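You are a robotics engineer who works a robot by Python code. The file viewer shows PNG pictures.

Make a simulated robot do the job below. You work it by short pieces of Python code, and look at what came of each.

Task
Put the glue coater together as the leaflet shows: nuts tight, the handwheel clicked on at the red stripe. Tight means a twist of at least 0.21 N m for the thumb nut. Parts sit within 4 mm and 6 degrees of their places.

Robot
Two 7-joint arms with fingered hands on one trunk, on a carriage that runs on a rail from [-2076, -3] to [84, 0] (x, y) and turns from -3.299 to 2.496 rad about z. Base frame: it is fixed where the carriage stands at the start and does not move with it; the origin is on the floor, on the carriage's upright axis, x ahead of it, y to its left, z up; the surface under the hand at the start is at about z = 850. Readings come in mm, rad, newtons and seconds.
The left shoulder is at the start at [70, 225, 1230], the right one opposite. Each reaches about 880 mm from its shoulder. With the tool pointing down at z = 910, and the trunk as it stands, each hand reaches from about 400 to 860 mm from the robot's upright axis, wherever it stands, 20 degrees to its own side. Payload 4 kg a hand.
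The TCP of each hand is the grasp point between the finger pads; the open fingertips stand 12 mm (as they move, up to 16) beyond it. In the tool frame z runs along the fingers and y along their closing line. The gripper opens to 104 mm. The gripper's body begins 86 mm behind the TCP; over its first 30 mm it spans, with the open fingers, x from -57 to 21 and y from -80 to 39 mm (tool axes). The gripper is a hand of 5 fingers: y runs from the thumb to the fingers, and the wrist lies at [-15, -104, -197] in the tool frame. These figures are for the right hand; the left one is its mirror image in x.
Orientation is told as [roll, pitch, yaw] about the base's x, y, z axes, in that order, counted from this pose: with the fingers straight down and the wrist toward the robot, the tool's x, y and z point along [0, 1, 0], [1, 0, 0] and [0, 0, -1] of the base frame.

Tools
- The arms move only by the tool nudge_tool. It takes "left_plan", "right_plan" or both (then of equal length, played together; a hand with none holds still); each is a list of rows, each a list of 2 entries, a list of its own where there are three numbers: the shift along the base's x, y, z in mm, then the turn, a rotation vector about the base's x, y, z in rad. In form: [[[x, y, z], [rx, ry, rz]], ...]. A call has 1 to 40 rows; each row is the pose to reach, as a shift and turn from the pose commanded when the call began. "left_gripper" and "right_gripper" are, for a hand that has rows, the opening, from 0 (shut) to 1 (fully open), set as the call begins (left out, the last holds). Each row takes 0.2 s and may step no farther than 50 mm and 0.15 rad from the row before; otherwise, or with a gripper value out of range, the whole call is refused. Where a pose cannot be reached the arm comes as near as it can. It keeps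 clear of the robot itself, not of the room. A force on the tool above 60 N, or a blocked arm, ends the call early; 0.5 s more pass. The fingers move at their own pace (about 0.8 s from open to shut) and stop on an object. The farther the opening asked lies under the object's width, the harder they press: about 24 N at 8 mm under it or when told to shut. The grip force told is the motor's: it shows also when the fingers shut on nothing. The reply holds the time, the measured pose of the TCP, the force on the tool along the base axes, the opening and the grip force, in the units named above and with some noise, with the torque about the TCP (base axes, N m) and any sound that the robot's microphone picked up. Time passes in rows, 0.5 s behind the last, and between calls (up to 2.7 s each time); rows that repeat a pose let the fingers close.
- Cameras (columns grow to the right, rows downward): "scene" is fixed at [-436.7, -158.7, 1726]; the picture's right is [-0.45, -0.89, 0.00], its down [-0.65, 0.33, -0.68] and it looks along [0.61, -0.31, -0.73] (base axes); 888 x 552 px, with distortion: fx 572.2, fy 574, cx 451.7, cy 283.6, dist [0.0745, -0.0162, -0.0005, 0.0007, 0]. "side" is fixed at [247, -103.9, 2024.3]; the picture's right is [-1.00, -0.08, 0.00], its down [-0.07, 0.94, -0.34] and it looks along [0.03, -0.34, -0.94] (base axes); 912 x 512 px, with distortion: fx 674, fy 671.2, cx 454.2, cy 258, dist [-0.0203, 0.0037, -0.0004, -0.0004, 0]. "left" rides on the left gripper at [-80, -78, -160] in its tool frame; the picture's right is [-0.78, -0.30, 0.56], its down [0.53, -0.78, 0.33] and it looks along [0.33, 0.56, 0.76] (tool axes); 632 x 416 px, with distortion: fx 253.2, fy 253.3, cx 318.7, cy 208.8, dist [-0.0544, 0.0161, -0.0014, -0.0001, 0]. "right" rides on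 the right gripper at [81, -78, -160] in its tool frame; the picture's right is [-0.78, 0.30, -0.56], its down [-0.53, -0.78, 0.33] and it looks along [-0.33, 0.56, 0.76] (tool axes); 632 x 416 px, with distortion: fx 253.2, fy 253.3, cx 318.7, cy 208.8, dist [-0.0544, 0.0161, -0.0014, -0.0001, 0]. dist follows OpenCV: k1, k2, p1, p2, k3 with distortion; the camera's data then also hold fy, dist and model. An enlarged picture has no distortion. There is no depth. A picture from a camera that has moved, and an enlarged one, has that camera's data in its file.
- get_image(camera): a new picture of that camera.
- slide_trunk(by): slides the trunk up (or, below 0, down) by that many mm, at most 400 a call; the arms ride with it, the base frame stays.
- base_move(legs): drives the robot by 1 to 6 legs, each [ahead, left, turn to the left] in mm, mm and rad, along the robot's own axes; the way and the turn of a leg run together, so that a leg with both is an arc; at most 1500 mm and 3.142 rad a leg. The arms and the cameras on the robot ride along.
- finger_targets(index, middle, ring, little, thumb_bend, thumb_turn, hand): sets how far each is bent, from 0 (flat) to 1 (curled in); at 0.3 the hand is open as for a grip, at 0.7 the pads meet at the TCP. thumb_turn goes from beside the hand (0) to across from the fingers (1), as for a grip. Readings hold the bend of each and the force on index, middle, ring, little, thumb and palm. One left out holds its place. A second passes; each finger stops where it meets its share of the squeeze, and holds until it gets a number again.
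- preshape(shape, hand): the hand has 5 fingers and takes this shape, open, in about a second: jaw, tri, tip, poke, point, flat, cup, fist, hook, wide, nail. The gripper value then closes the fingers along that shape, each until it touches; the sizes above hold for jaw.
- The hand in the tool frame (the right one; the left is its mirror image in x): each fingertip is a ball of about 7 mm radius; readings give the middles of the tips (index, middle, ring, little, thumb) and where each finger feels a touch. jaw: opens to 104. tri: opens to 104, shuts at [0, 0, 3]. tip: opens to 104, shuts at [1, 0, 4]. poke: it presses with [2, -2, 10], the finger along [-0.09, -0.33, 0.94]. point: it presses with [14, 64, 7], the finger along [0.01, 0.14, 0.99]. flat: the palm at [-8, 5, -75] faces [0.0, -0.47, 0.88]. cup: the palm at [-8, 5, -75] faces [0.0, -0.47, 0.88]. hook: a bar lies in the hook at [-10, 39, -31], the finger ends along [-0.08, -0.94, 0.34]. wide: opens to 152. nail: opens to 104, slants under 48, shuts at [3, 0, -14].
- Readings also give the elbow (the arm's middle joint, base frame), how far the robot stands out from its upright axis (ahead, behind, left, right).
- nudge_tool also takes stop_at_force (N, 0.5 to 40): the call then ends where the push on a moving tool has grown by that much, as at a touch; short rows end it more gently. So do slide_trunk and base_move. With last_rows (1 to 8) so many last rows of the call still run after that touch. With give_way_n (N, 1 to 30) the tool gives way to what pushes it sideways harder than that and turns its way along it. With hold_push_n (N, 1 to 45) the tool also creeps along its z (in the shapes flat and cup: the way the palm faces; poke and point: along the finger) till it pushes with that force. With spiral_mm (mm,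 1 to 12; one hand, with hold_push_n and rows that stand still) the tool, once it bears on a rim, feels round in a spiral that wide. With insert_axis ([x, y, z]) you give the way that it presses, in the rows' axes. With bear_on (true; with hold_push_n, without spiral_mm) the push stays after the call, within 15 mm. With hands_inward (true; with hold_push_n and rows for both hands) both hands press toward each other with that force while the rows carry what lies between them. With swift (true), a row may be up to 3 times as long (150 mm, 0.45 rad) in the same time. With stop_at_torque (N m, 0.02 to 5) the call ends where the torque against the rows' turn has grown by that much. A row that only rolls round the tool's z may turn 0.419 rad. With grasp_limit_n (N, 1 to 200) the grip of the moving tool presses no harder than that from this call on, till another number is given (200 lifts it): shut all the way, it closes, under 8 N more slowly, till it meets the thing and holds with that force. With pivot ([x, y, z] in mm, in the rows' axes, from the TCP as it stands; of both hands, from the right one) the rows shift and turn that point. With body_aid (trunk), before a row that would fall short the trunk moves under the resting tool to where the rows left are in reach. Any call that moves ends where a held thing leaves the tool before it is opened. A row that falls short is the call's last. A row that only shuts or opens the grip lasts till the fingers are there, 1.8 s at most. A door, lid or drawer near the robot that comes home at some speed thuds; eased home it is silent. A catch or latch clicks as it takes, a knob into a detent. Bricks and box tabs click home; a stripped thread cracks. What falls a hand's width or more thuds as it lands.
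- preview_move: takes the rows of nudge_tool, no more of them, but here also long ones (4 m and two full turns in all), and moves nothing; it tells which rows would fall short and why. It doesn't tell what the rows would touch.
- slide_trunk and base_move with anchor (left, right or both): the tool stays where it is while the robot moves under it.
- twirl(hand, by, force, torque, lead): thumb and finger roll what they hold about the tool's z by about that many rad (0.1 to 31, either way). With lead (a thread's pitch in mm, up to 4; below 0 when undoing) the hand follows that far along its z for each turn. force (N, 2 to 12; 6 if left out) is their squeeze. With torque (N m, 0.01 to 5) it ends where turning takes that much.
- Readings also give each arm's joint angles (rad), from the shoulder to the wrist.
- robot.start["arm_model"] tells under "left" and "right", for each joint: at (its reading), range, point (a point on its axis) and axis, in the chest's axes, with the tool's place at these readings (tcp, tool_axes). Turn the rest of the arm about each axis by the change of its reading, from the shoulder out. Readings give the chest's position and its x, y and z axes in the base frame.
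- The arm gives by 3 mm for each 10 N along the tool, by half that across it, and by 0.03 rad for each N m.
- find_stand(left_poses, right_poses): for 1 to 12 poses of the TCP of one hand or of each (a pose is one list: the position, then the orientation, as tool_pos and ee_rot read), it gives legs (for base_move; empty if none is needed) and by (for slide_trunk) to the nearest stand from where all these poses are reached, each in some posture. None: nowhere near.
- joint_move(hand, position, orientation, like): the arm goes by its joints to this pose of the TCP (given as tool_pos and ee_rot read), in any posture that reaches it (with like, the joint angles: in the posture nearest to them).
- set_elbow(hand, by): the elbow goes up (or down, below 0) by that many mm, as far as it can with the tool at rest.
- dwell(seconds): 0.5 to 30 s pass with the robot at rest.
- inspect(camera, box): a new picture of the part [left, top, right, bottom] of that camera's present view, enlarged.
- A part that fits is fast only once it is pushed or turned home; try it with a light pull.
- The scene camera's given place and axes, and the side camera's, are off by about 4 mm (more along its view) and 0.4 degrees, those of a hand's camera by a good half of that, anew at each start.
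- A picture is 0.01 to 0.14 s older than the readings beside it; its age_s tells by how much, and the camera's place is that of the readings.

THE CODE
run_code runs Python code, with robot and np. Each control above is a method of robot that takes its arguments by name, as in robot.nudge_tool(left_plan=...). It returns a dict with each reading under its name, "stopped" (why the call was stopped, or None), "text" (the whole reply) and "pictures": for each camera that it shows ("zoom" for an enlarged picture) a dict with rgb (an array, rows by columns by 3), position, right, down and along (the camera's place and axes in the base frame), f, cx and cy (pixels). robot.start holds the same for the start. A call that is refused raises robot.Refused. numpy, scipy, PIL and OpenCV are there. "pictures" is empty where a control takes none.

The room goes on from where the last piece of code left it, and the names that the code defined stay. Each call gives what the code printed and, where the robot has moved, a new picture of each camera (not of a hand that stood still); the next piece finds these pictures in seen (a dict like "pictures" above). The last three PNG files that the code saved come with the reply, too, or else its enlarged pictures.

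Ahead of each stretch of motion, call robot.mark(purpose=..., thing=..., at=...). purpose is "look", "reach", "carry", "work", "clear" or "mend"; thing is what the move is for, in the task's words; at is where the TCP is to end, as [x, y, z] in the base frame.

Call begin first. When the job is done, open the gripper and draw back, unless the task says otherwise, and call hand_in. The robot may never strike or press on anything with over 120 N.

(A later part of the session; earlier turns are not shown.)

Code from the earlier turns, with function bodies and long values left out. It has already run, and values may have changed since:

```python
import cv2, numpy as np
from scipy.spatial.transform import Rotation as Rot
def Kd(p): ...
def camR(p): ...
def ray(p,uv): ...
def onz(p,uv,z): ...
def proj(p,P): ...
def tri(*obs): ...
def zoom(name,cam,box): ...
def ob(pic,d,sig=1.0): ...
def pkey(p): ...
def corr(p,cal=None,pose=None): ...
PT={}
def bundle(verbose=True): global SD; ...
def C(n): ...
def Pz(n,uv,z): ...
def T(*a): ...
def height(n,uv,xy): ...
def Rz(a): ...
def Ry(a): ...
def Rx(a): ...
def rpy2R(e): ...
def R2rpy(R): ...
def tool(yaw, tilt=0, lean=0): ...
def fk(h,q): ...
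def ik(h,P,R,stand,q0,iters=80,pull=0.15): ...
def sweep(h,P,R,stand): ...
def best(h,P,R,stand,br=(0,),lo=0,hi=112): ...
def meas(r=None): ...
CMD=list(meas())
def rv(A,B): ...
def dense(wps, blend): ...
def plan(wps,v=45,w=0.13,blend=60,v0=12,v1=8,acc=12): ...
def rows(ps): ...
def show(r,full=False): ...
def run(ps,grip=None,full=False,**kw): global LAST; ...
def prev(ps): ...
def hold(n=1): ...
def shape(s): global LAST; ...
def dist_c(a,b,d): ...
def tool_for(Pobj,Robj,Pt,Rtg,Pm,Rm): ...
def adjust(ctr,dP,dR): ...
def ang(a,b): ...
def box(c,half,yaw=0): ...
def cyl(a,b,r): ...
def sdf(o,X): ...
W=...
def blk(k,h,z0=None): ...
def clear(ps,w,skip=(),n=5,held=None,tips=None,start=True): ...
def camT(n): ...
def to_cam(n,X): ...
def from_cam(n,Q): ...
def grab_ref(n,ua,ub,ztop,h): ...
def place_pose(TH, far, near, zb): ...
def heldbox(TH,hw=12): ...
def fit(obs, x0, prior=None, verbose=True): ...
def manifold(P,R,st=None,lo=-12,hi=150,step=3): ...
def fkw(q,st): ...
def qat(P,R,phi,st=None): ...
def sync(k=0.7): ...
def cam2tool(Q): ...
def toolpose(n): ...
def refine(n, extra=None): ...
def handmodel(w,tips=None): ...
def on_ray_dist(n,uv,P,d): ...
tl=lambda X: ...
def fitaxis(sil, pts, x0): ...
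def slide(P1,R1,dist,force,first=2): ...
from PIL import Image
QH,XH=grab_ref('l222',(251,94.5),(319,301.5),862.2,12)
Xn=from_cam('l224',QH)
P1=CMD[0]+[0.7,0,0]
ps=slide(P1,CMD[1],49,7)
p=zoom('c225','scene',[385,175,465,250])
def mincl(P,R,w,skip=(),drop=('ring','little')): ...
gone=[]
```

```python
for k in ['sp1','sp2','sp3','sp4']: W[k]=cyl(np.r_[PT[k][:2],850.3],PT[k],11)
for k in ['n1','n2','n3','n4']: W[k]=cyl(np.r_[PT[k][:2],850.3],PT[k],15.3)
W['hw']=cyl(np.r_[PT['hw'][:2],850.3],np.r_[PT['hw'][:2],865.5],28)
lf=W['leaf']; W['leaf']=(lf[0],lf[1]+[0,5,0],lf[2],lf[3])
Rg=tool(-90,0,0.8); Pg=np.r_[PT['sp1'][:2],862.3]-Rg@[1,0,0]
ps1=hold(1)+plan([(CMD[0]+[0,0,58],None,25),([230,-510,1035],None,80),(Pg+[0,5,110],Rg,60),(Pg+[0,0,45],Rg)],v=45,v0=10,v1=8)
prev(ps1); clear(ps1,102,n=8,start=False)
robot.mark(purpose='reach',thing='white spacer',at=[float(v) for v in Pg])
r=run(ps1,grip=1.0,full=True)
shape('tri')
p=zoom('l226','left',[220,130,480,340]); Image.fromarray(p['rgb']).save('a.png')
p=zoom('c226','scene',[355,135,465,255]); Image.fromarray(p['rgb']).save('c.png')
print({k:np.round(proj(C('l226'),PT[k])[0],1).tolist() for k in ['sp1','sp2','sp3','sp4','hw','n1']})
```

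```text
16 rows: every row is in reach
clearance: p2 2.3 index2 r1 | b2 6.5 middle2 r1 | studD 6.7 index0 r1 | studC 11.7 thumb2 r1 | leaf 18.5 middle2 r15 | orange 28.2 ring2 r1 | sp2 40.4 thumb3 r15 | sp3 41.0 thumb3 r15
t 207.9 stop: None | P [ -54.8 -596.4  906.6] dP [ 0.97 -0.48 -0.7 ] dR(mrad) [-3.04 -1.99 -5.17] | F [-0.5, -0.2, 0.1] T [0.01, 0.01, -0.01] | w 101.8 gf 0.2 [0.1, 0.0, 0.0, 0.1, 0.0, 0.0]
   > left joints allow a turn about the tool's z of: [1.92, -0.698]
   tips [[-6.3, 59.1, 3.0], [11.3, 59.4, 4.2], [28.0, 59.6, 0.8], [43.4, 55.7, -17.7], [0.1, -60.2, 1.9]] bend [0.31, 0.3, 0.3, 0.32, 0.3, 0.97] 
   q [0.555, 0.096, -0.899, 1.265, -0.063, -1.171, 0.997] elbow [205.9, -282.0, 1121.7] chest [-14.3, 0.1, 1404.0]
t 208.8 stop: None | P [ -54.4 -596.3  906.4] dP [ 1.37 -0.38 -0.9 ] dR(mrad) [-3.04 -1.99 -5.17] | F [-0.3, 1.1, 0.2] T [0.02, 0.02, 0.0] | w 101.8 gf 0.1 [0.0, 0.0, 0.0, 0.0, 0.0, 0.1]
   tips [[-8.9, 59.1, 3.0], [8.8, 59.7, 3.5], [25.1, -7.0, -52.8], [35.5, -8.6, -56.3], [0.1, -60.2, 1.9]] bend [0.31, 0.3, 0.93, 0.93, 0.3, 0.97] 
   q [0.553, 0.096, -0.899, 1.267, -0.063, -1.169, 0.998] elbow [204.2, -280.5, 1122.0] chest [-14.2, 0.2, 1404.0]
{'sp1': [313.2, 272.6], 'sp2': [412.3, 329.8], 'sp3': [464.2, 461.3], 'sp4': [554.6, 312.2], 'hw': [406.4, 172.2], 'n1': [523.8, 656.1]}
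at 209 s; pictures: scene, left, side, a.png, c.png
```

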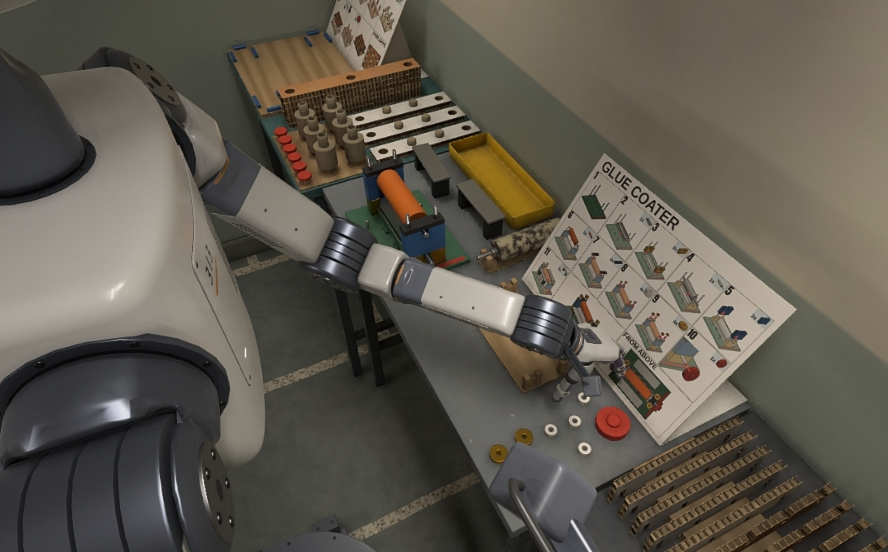

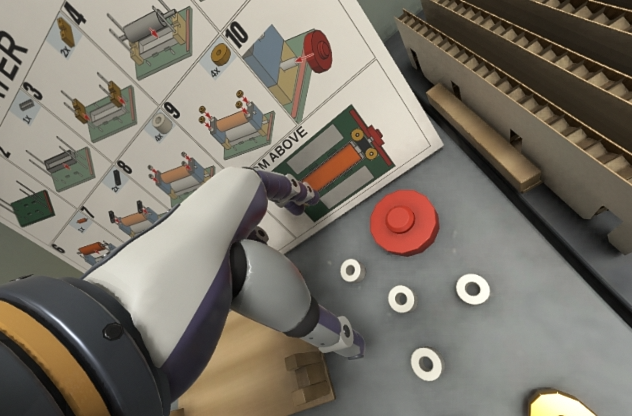

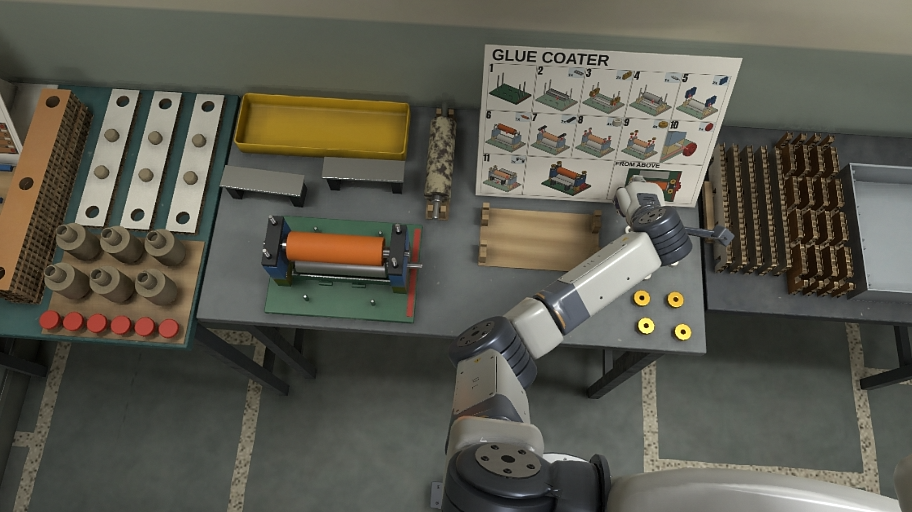

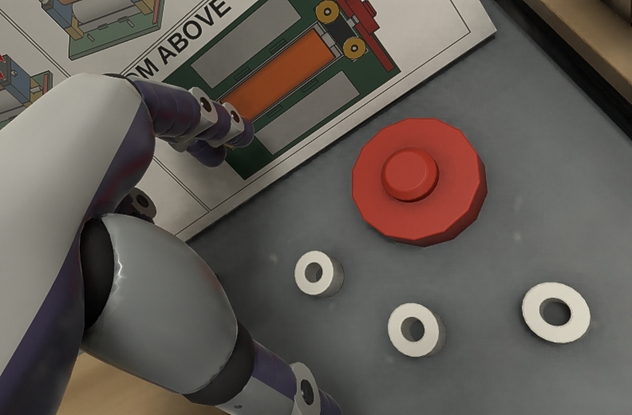

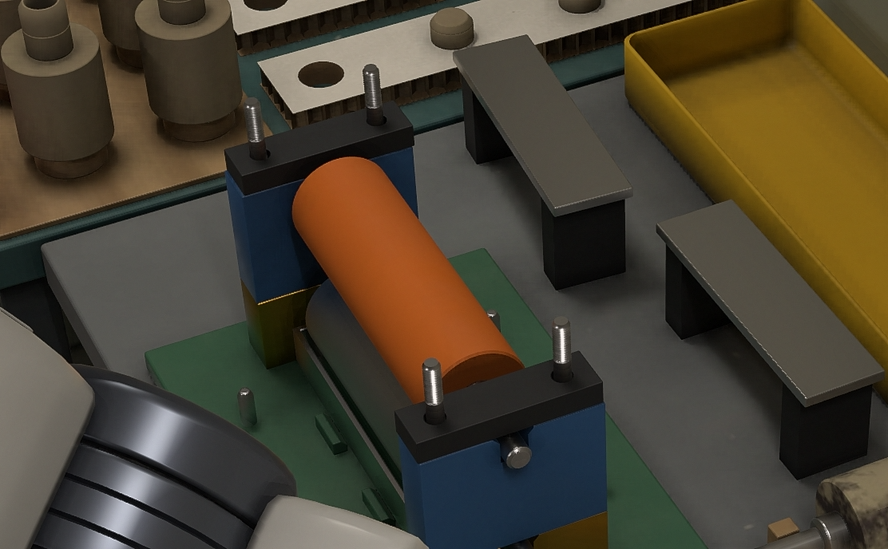

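```python
G=np.array([0,1.2,0])
Pg=np.r_[PT['sp1'][:2],862.3]-Rg@G+[-0.7,0.3,0]
ps=plan([(Pg+[0,0,8],Rg)],v=14,v0=6,v1=6); clear(ps,60,n=4)
r=run(ps,grip=0.36)
r=run([(np.r_[Pg[:2],z],Rg) for z in (866.5,864,862.3)],stop_at_force=2.5,full=True)
p=zoom('l227','left',[270,200,400,320]); Image.fromarray(p['rgb']).save('a.png')
print({k:np.round(proj(C('l227'),PT[k])[0],1).tolist() for k in ['sp1','sp2','sp3','sp4','hw','n1']})
```

```text
clearance: bench 8.7 middle2 r4 | post12-605 10.9 little2 r4 | sp2 11.5 thumb3 r4 | leaf 17.3 middle1 r4
t 210.2 stop: None | P [ -55.3 -593.7  869.3] dP [ 0.17  0.72 -0.98] dR(mrad) [-3.04 -1.99 -5.17] | F [-0.5, 0.3, -0.5] T [0.01, 0.01, -0.01] | w 40.6 gf 2.2 [0.0, 0.0, 0.1, 0.1, 0.1, 0.1]
   > left joints allow a turn about the tool's z of: [1.745, -0.698]
   (resync; short of aim by [-0.07 -0.52 -0.7 ] )
t 211.5 stop: stopped in row 3 (left hand): the force on the tool changed by as much as was asked; the commanded pose now lies on the row's line, as far along as the tool got | P [ -55.4 -593.9  863. ] dP [0. 0. 0.] dR(mrad) [-3.04  0.01 -5.2 ] | F [-0.5, -0.2, 0.1] T [0.01, 0.01, 0.03] | w 35.8 gf 0.1 [0.0, 0.1, 0.1, 0.0, 0.2, 0.0]
   > left joints allow a turn about the tool's z of: [1.745, -0.698]
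   > stopped in row 3 (left hand): the force on the tool changed by as much as was asked; the commanded pose now lies on the row's line, as far along as the tool got
   tips [[-9.9, 25.8, 3.0], [9.5, 26.4, 3.6], [24.9, -6.6, -55.7], [37.0, -7.9, -60.8], [-0.1, -26.4, 3.1]] bend [0.55, 0.56, 0.95, 0.96, 0.56, 1.0] 
   q [0.532, 0.063, -0.909, 1.127, -0.11, -1.045, 1.037] elbow [191.7, -272.7, 1113.6] chest [-14.3, 0.2, 1403.9]
{'sp1': [262.3, 198.2], 'sp2': [450.9, 310.6], 'sp3': [548.1, 591.4], 'sp4': [744.7, 266.4], 'hw': [446.0, -15.9], 'n1': [663.4, 1038.4]}
at 212 s; pictures: scene, left, side, a.png
```

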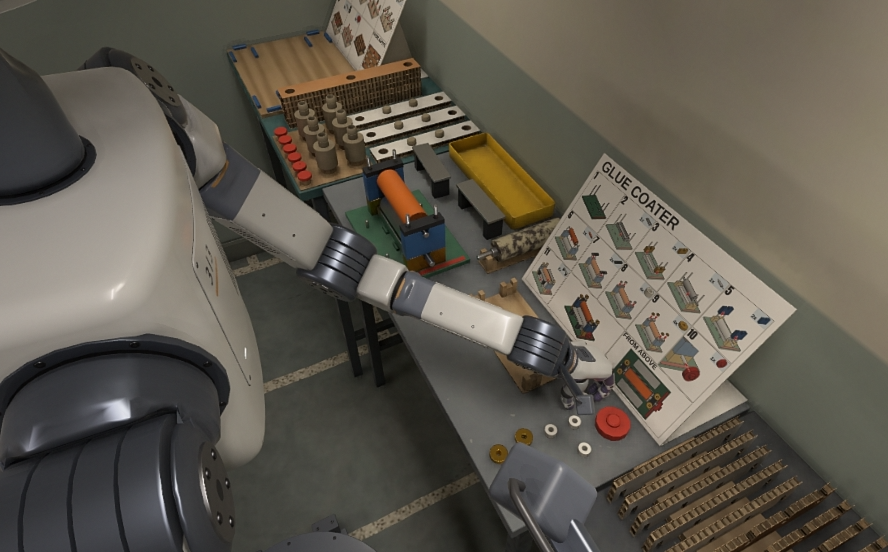

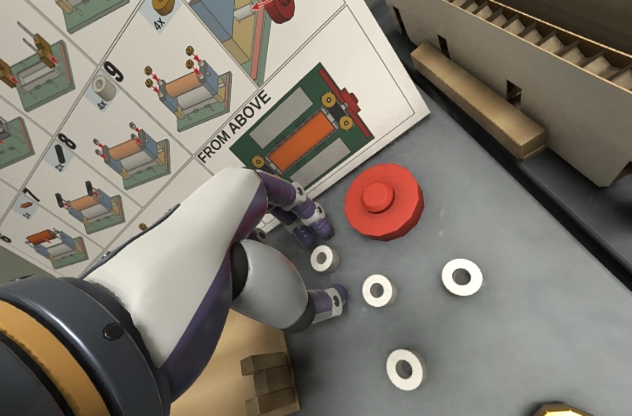

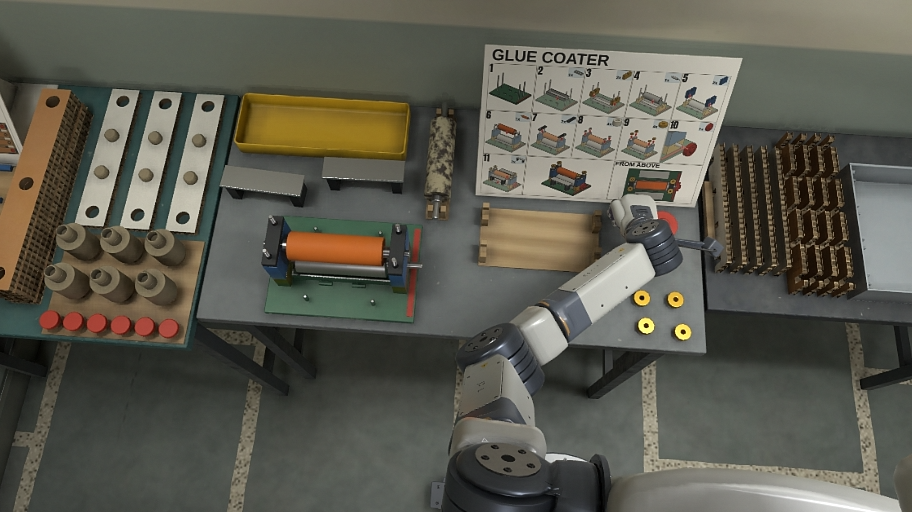

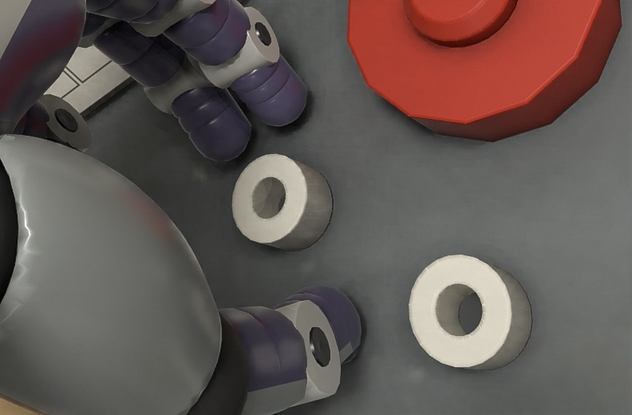

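```python
r=run(hold(4),grip=0.08,full=True,grasp_limit_n=14)
p=zoom('l228','left',[270,200,400,320]); Image.fromarray(p['rgb']).save('a.png')
p=zoom('l229','left',[300,150,500,400]); Image.fromarray(p['rgb']).save('b.png')
print({k:np.round(proj(C('l229'),PT[k])[0],1).tolist() for k in ['sp1','sp2','sp3','sp4','hw','n1']})
```

```text
t 213.0 stop: None | P [ -55.2 -594.1  862.8] dP [ 0.2 -0.2 -0.2] dR(mrad) [-3.04 -1.99 -5.17] | F [0.2, 0.2, -0.3] T [0.0, -0.02, 0.02] | w 13.4 gf 13.7 [5.4, 7.8, 0.1, 0.1, 11.1, 0.0]
   > left_mean force: [-0.22, 0.06, 0.24]
   > right_mean force: [0.16, -0.11, 0.23]
   > left joints allow a turn about the tool's z of: [1.745, -0.698]
   tips [[-7.9, 11.8, 3.0], [8.7, 14.0, 4.1], [23.7, -6.5, -63.3], [36.7, -9.0, -68.6], [-0.6, -10.8, 1.9]] bend [0.67, 0.65, 1.0, 1.0, 0.66, 1.0] 
   q [0.531, 0.063, -0.909, 1.127, -0.112, -1.045, 1.038] elbow [191.7, -272.7, 1113.6] chest [-14.2, 0.1, 1404.0]
{'sp1': [181.8, 174.6], 'sp2': [270.2, 227.3], 'sp3': [315.8, 359.0], 'sp4': [408.0, 206.7], 'hw': [267.9, 74.3], 'n1': [369.9, 568.9]}
at 213 s; pictures: scene, left, side, a.png, b.png
```

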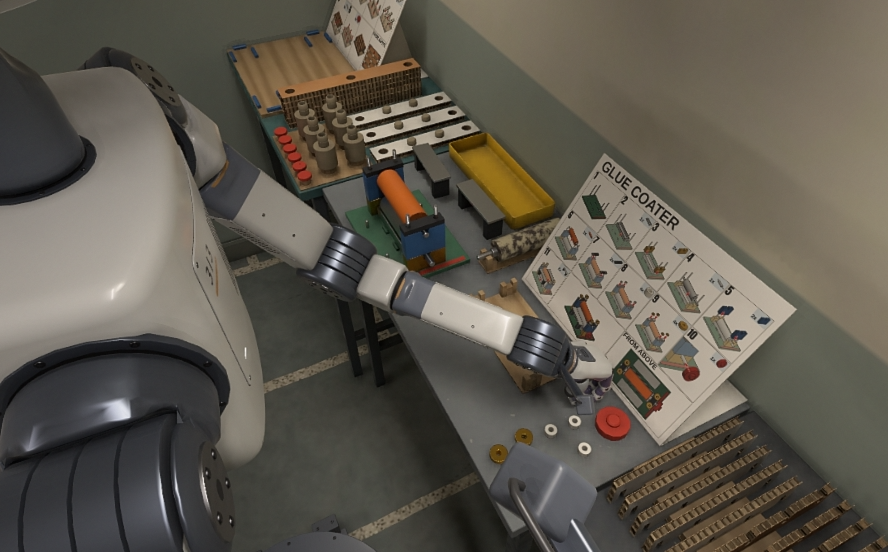

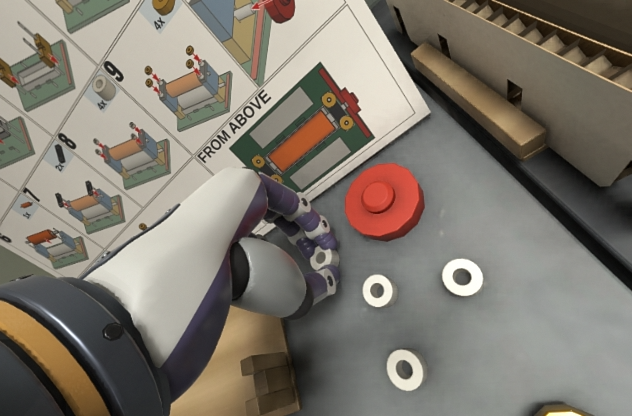

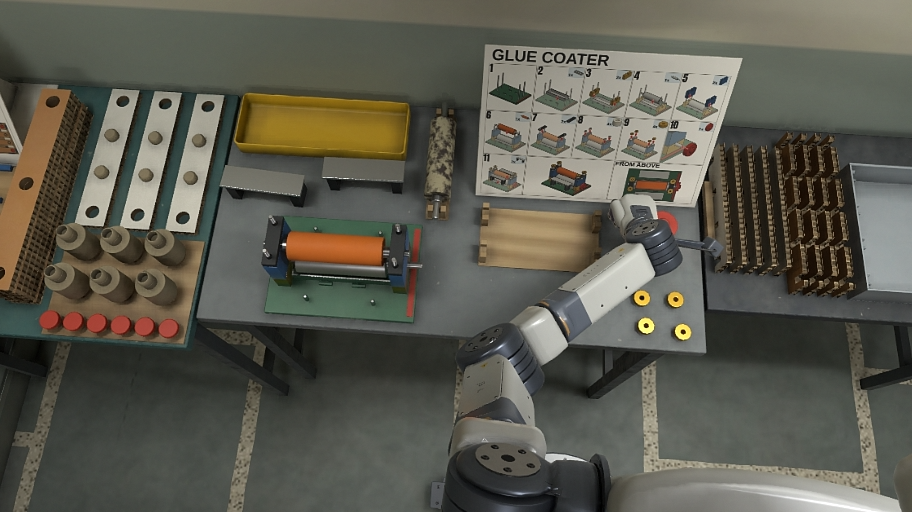

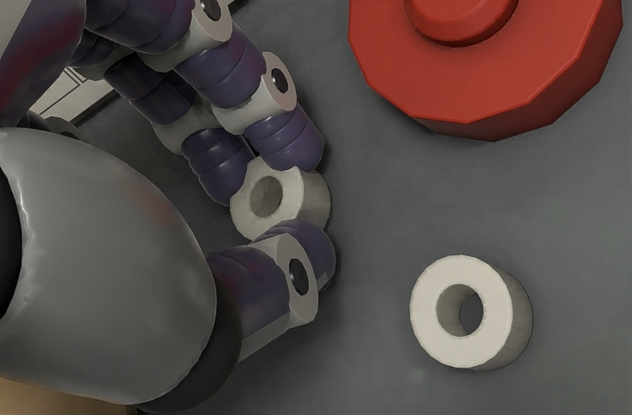

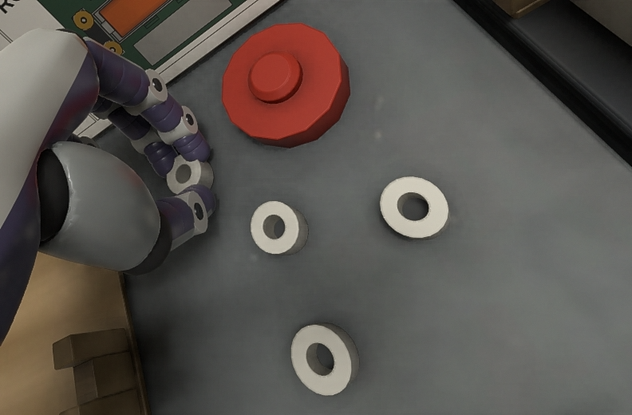

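```python
ob('l229',{'sp2':(275,227.5),'sp3':(320,359),'sp4':(413,207)},1.3); ob('l228',{'sp2':(460,310.5)},2)
refine('l229')
def ring_ref(n,uv,ztop,h):
    a=Pz(n,uv,ztop); X=np.array([a,a-[0,0,h]]); Pa,Ra=toolpose(n); TH=(X-Pa)@Ra
    print('hole',a,'in tool',TH[0],TH[1],'hand off CMD',Pa-CMD[0]); return to_cam(n,X),TH
def ring_pose(TH,yaw,xy,zb):
    w=TH[0]-TH[1]; w/=np.linalg.norm(w); R=tool(yaw); a=R@w; R=Rot.from_rotvec(np.cross(a,[0,0,1.])).as_matrix()@R
    return np.r_[xy[:2],zb]-R@TH[1],R
def heldring(TH,rad):
    return np.array([np.r_[c+(rad-2)*np.array([np.cos(t),np.sin(t),0]),2] for c in (TH[0]+[0,0,2],TH[1]-[0,0,2]) for t in np.arange(0,6.28,.5)])
QH,TH=ring_ref('l228',(266,196.5),862.06,11.8)
_hm=handmodel
SHAPE='tri'
def handmodel(w,tips=None):
    S,N=_hm(w,tips)
    if SHAPE in('tri','tip'):
        drop=('ring','little')+(('middle',) if SHAPE=='tip' else ())
        m=np.array([not n.startswith(drop) for n in N]); S=S[m]; N=[n for n,a in zip(N,m) if a]
        if SHAPE=='tri':
            for i,n in enumerate(N):
                if n[-1]in'12' and n.startswith(('index','middle')): S[i,0]-=2.5
        ex=[[26,-6,-55,8],[27,12,-42,9],[29,32,-45,10],[37,-8,-60,8],[44,10,-48,9],[46,26,-52,10]]+([[9,-6,-50,8],[9,14,-38,9],[9,38,-40,10]] if SHAPE=='tip' else [])
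        S=np.vstack([S,ex]); N=N+['curled']*len(ex)
    return S,N
W.pop('sp1',None)
Pp,Rp=ring_pose(TH,-85,PT['Bt'],1010.2); print(Pp,R2rpy(Rp))
ps=plan([(CMD[0]+[0,0,60],None,40),([230,-545,1040],Rp,80),(Pp+[0,0,24],Rp,14),(Pp+[0,0,8],Rp)],v=45,v0=8,v1=5,acc=10)
prev(ps+[(Pp+[0,0,-15],Rp),(Pp+[0,0,-30],Rp)]); clear(ps,18,held=heldring(TH,11),n=6,skip=('bench',))
clear([(Pp,Rp),(Pp+[0,0,-29],Rp)],36,start=False)
```

```text
pose corr [-1.27  0.09  0.26 -0.06 -0.75  0.16] res [0.9 0.2 0.4 0.4]
hole [ -54.18 -596.7   862.06] in tool [1.11 2.77 0.75] [ 1.1   2.58 12.55] hand off CMD [ 0.12 -0.01 -0.24]
[ 572.97 -511.64 1022.7 ] [ 0.   -0.02 -1.48]
22 rows: every row is in reach
clearance: studB 8.9 HELD r20 | hw 15.1 index2 r1 | sp2 16.0 thumb3 r1 | post12-605 17.6 curled r1 | studD 20.9 HELD r13 | leaf 25.3 middle0 r1
clearance: p1 1.9 thumb3 r1 | studA 11.5 thumb2 r1 | studB 12.2 middle2 r1 | b1 13.9 thumb3 r1 | orange 15.0 thumb3 r1
at 213 s; pictures: scene, side
```

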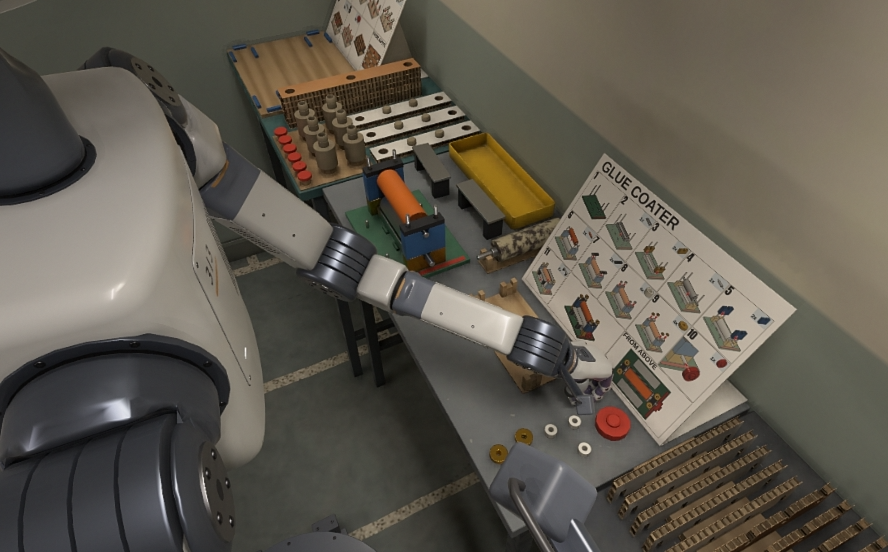

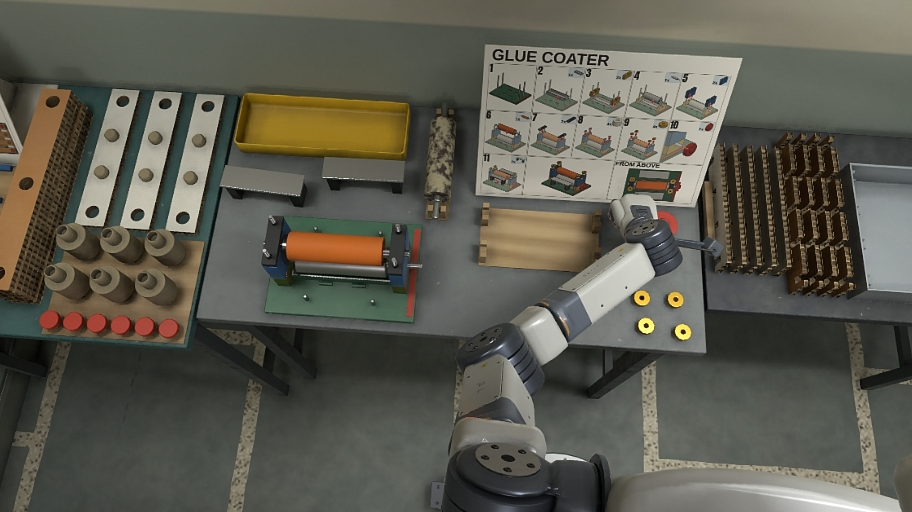

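```python
robot.mark(purpose='carry',thing='white spacer',at=[573,-511.6,994])
r=run([(CMD[0]+[0,0,d],CMD[1]) for d in (1,6,15,27)],grip=0.08,grasp_limit_n=6,full=True)
p=zoom('l230','left',[270,200,400,320]); Image.fromarray(p['rgb']).save('a.png')
p=zoom('c230','scene',[555,360,625,420]); Image.fromarray(p['rgb']).save('b.png')
```

```text
t 214.3 stop: None | P [ -55.9 -594.5  888.5] dP [-0.5 -0.6 -1.5] dR(mrad) [-4.04  0.01 -5.2 ] | F [-0.6, -0.1, -0.6] T [0.0, 0.02, 0.02] | w 12.0 gf 4.5 [1.3, 3.3, 0.0, 0.0, 3.0, 0.1]
   > left joints allow a turn about the tool's z of: [1.92, -0.698]
   tips [[-8.6, 11.9, 3.7], [8.7, 14.0, 4.1], [25.3, -5.4, -63.8], [36.8, -6.4, -70.0], [1.0, -12.5, 3.0]] bend [0.66, 0.65, 1.0, 1.0, 0.66, 1.0] 
   q [0.536, 0.08, -0.894, 1.216, -0.091, -1.119, 1.007] elbow [198.5, -276.9, 1115.5] chest [-14.2, 0.2, 1404.0]
at 214 s; pictures: scene, left, side, a.png, b.png
```

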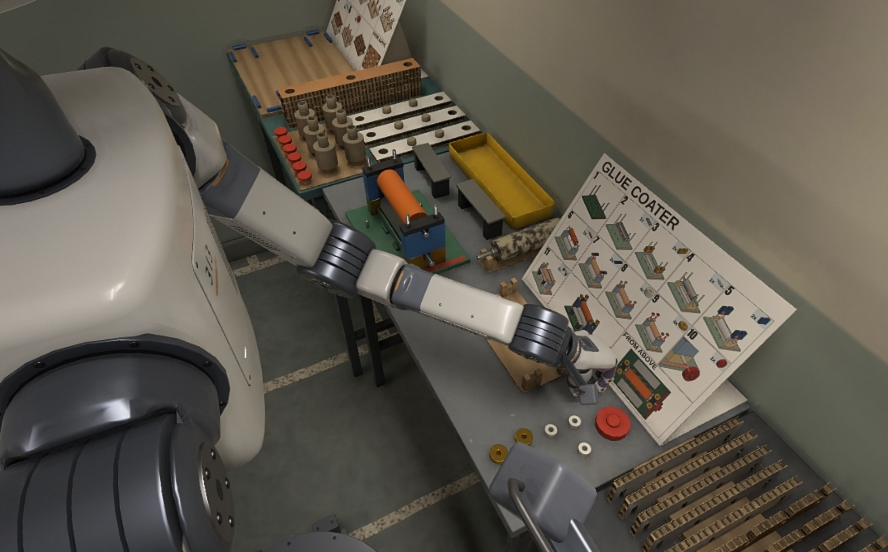

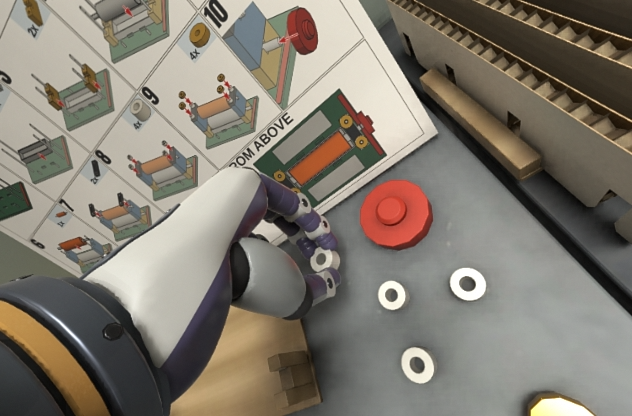

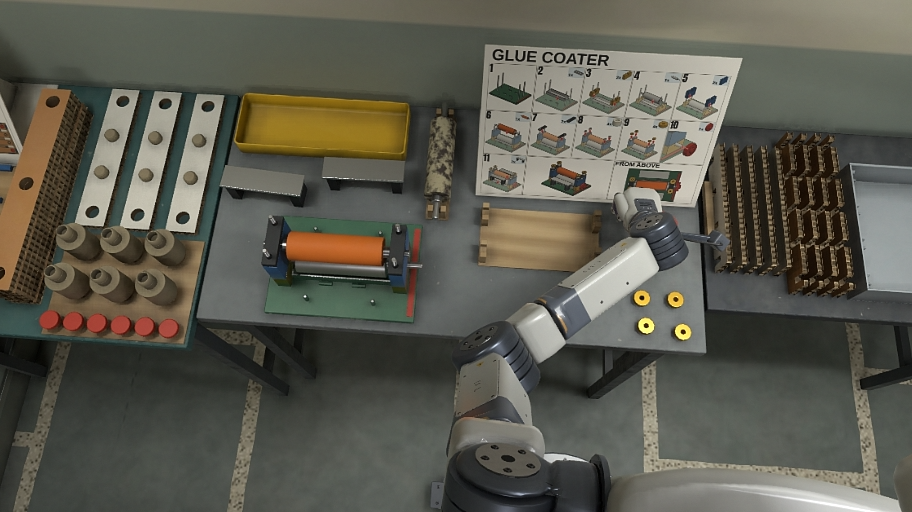

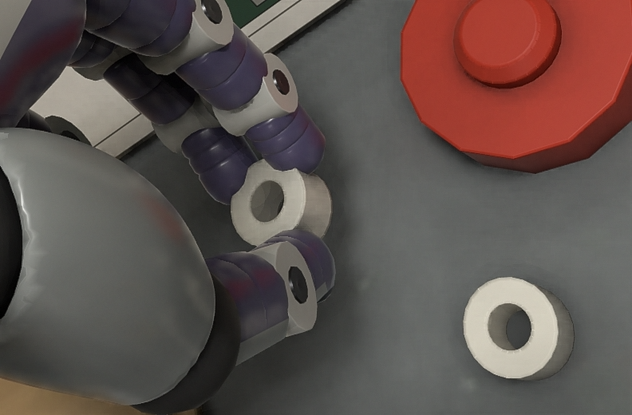

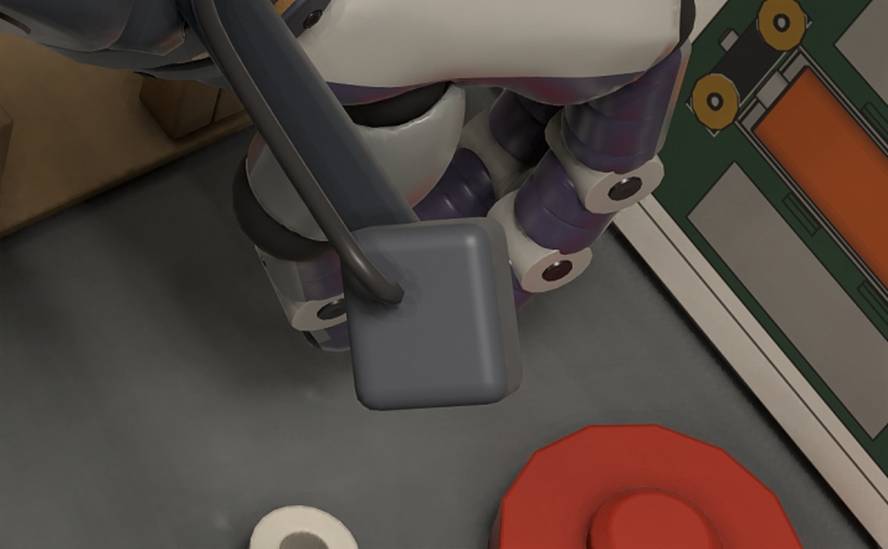

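```python
def reheld(n,uv,TH):
    Pa,Ra=toolpose(n); p,v=ray(C(n),uv); p=Ra.T@(p-Pa); v=Ra.T@v; a=p+v*(TH[0,2]-p[2])/v[2]
    T2=TH+(a-TH[0]); print('in tool now',T2[0]); return T2
TH=reheld('l230',(267.5,201),TH)
Pp,Rp=ring_pose(TH,-85,PT['Bt'],1010.2); print(Pp,R2rpy(Rp))
ps=plan([(CMD[0]+[0,0,30],None,30),([230,-545,1040],Rp,80),(Pp+[0,0,24],Rp,14),(Pp+[0,0,8],Rp)],v=45,v0=12,v1=5,acc=10)
r=run(ps,full=True)
p=zoom('l231','left',[270,200,400,320]); Image.fromarray(p['rgb']).save('a.png')
p=zoom('l232','left',[330,50,632,380]); Image.fromarray(p['rgb']).save('b.png')
p=zoom('c231','scene',[360,125,420,180]); Image.fromarray(p['rgb']).save('c.png')
for n in ['l231','l232','c231']: print({k:np.round(proj(C(n),PT[k])[0],1).tolist() for k in ['At','Bt','Ct','Dt','pinA','pinB','pinC','pinD']})
```

```text
in tool now [1.12 1.64 0.75]
[ 573.06 -512.77 1022.72] [ 0.   -0.02 -1.48]
t 218.7 stop: None | P [ 572.6 -512.6 1028.2] dP [-0.46  0.17 -2.52] dR(mrad) [-2.43 -2.86 -3.41] | F [-0.5, -0.5, 0.1] T [-0.02, -0.01, -0.03] | w 13.5 gf 4.1 [1.0, 2.5, 0.0, 0.1, 2.6, 0.0]
   > left joints allow a turn about the tool's z of: [0.0, 0.0]
   tips [[-8.8, 11.5, 4.6], [9.5, 13.8, 3.2], [25.8, -5.0, -63.0], [35.9, -7.9, -69.3], [0.2, -12.6, 3.8]] bend [0.66, 0.65, 1.0, 1.0, 0.65, 1.0] 
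   q [-0.403, 1.634, -0.246, 1.454, 1.689, -0.272, 0.049] elbow [538.1, -149.4, 1413.2] chest [-14.4, 0.4, 1404.4]
{'At': [376.1, 496.4], 'Bt': [301.9, 220.0], 'Ct': [2015.2, -13.1], 'Dt': [1470.4, -333.8], 'pinA': [775.2, 571.4], 'pinB': [573.5, 142.7], 'pinC': [1342.4, 446.1], 'pinD': [948.8, -24.6]}
{'At': [268.8, 363.4], 'Bt': [242.6, 265.6], 'Ct': [848.5, 183.2], 'Dt': [655.8, 69.8], 'pinA': [409.9, 389.9], 'pinB': [338.6, 238.3], 'pinC': [610.6, 345.6], 'pinD': [471.4, 179.1]}
{'At': [223.8, 322.7], 'Bt': [484.5, 248.5], 'Ct': [617.5, 895.0], 'Dt': [901.9, 804.0], 'pinA': [210.2, 954.9], 'pinB': [749.1, 784.8], 'pinC': [412.4, 1290.9], 'pinD': [976.4, 1101.0]}
at 219 s; pictures: scene, left, side, a.png, b.png, c.png
```

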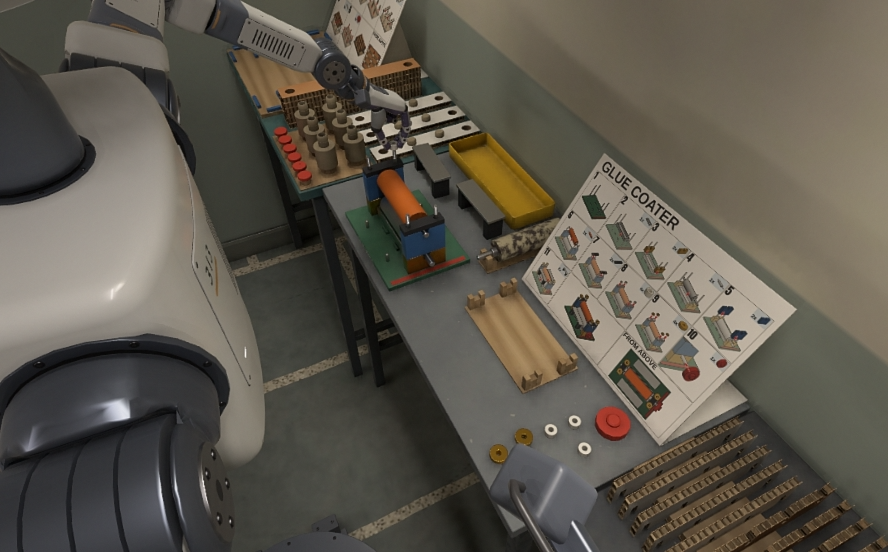

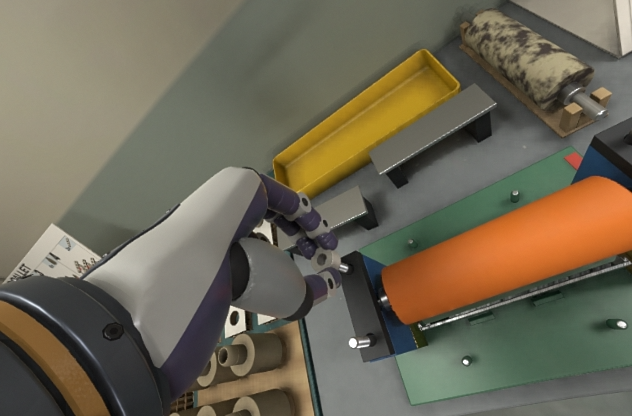

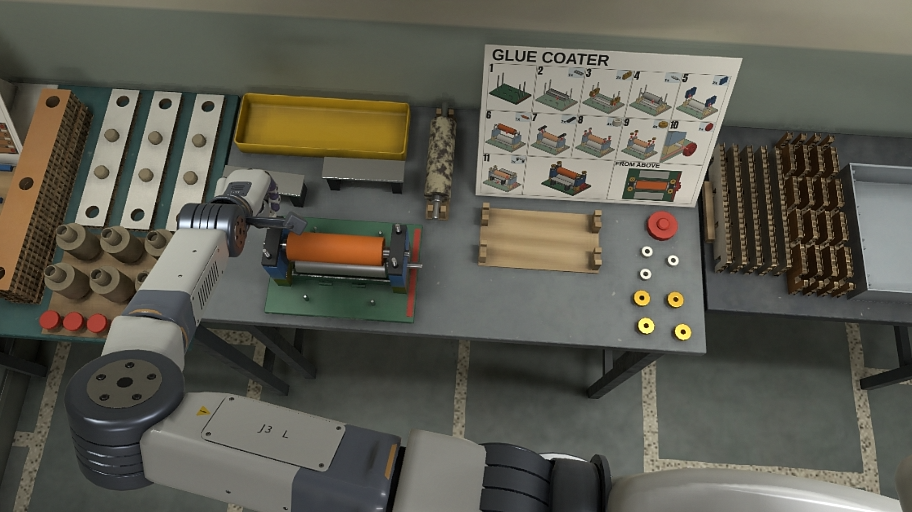

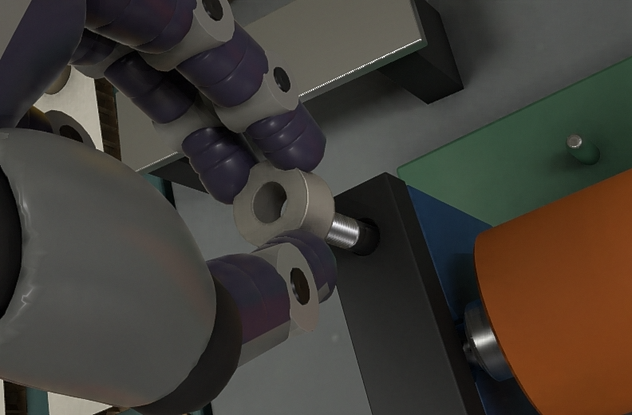

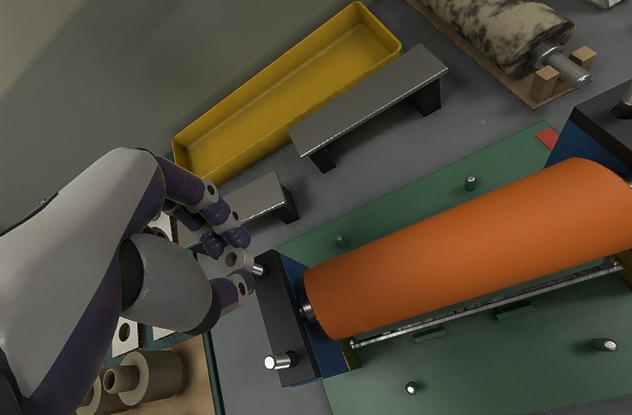

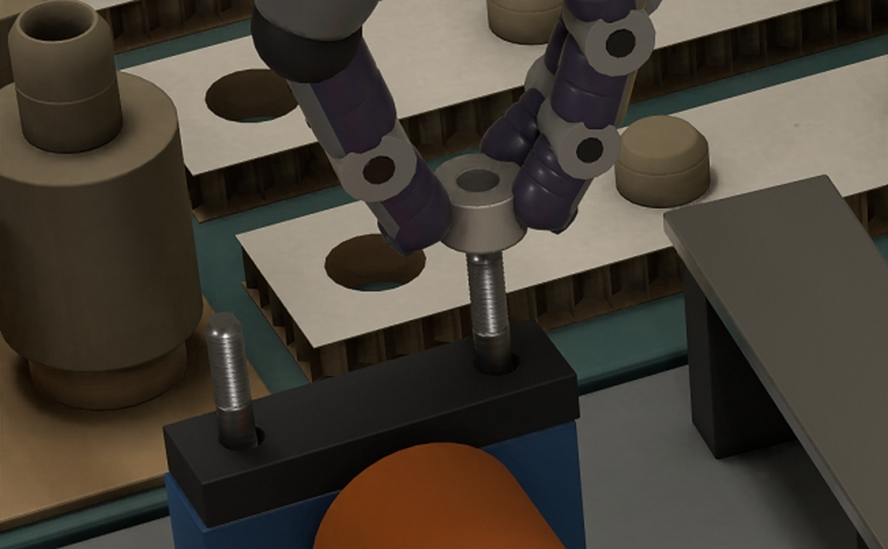

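```python
ob('l232',{'At':(268.5,363),'pinA':(410.5,388),'pinB':(339,238),'pinC':(611,345),'pinD':(471.5,179)},1.3); ob('l231',{'pinB':(575,141.5)},2)
refine('l232')
def ringcheck(nl,uvl,nc,uvc,stud):
    global TH
    TH=reheld(nl,uvl,TH); Pa,Ra=toolpose(nl); X=Pa+TH@Ra.T
    print('hand cam: top',X[0]-PT[stud],'bottom',X[1]-PT[stud],'hand off CMD',Pa-CMD[0])
    if nc: t=T((nc,uvc),(nl,uvl)); print('two cams: top',t[0]-PT[stud],t[1],' scene on that height',Pz(nc,uvc,X[0,2])-PT[stud])
ringcheck('l231',(270,201.5),'c231',(478,181),'Bt')
ps=slide(CMD[0],CMD[1],36,7)
```

```text
pose corr [-0.16  0.27 -0.06 -0.31 -0.24  0.17] res [0.5 1.1 0.1 0.1 0.3 0.5]
in tool now [0.57 1.22 0.75]
hand cam: top [-2.55  0.54 17.99] bottom [-2.52  0.5   6.19] hand off CMD [-1.96  0.18 -1.85]
two cams: top [-3.26  1.16 19.22] [0.0, 0.0]  scene on that height [-1.51  0.58 17.99]
10 rows: every row is in reach
at 219 s; pictures: scene, side
```

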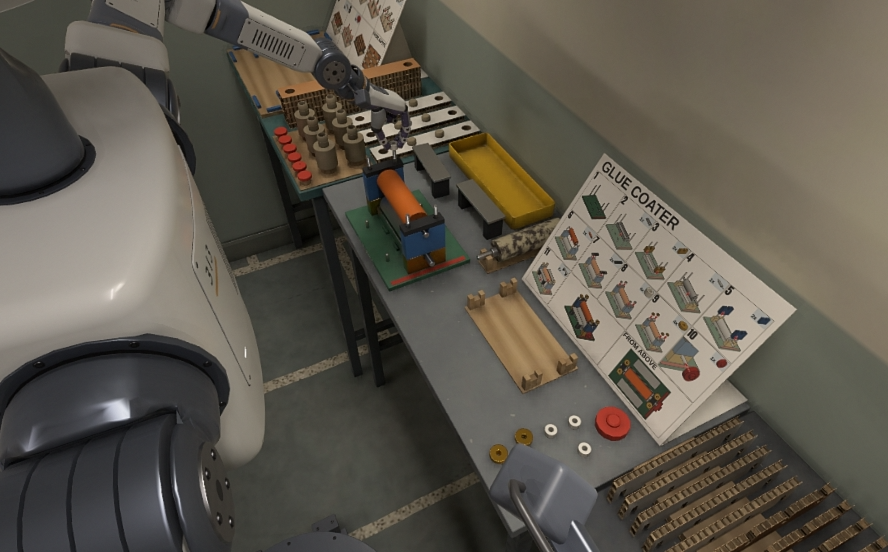

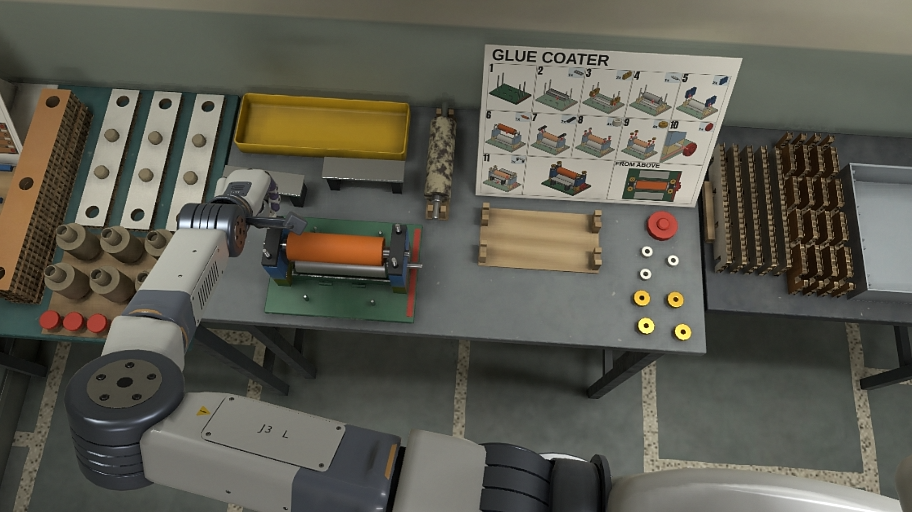

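```python
P1=CMD[0]+[2.3,-0.6,0]
ps=[(P1+[0,0,-d],CMD[1]) for d in (1,3.5,6.5,9.5,13,18,23,28,32,34.5)]
r=run(ps,full=True,stop_at_force=3.5)
p=zoom('l233','left',[270,200,400,320]); Image.fromarray(p['rgb']).save('a.png')
p=zoom('c233','scene',[360,125,420,180]); Image.fromarray(p['rgb']).save('c.png')
```

```text
t 221.0 stop: None | P [ 574.1 -512.9  996.4] dP [-1.26  0.47  0.18] dR(mrad) [-1.44 -2.77 -3.41] | F [-1.8, -0.6, 0.7] T [0.03, 0.0, -0.01] | w 13.5 gf 3.9 [1.4, 2.2, 0.0, 0.1, 2.7, 0.1]
   > left joints allow a turn about the tool's z of: [0.0, 0.0]
   tips [[-8.8, 11.5, 4.6], [9.5, 13.8, 3.2], [25.8, -5.0, -63.0], [35.9, -7.9, -69.3], [-0.2, -13.9, 2.5]] bend [0.66, 0.65, 1.0, 1.0, 0.65, 1.0] 
   q [-0.262, 1.412, -0.206, 1.379, 1.496, -0.419, 0.0] elbow [538.3, -125.3, 1341.3] chest [-14.4, 0.1, 1404.4]
at 221 s; pictures: scene, left, side, a.png, c.png
```

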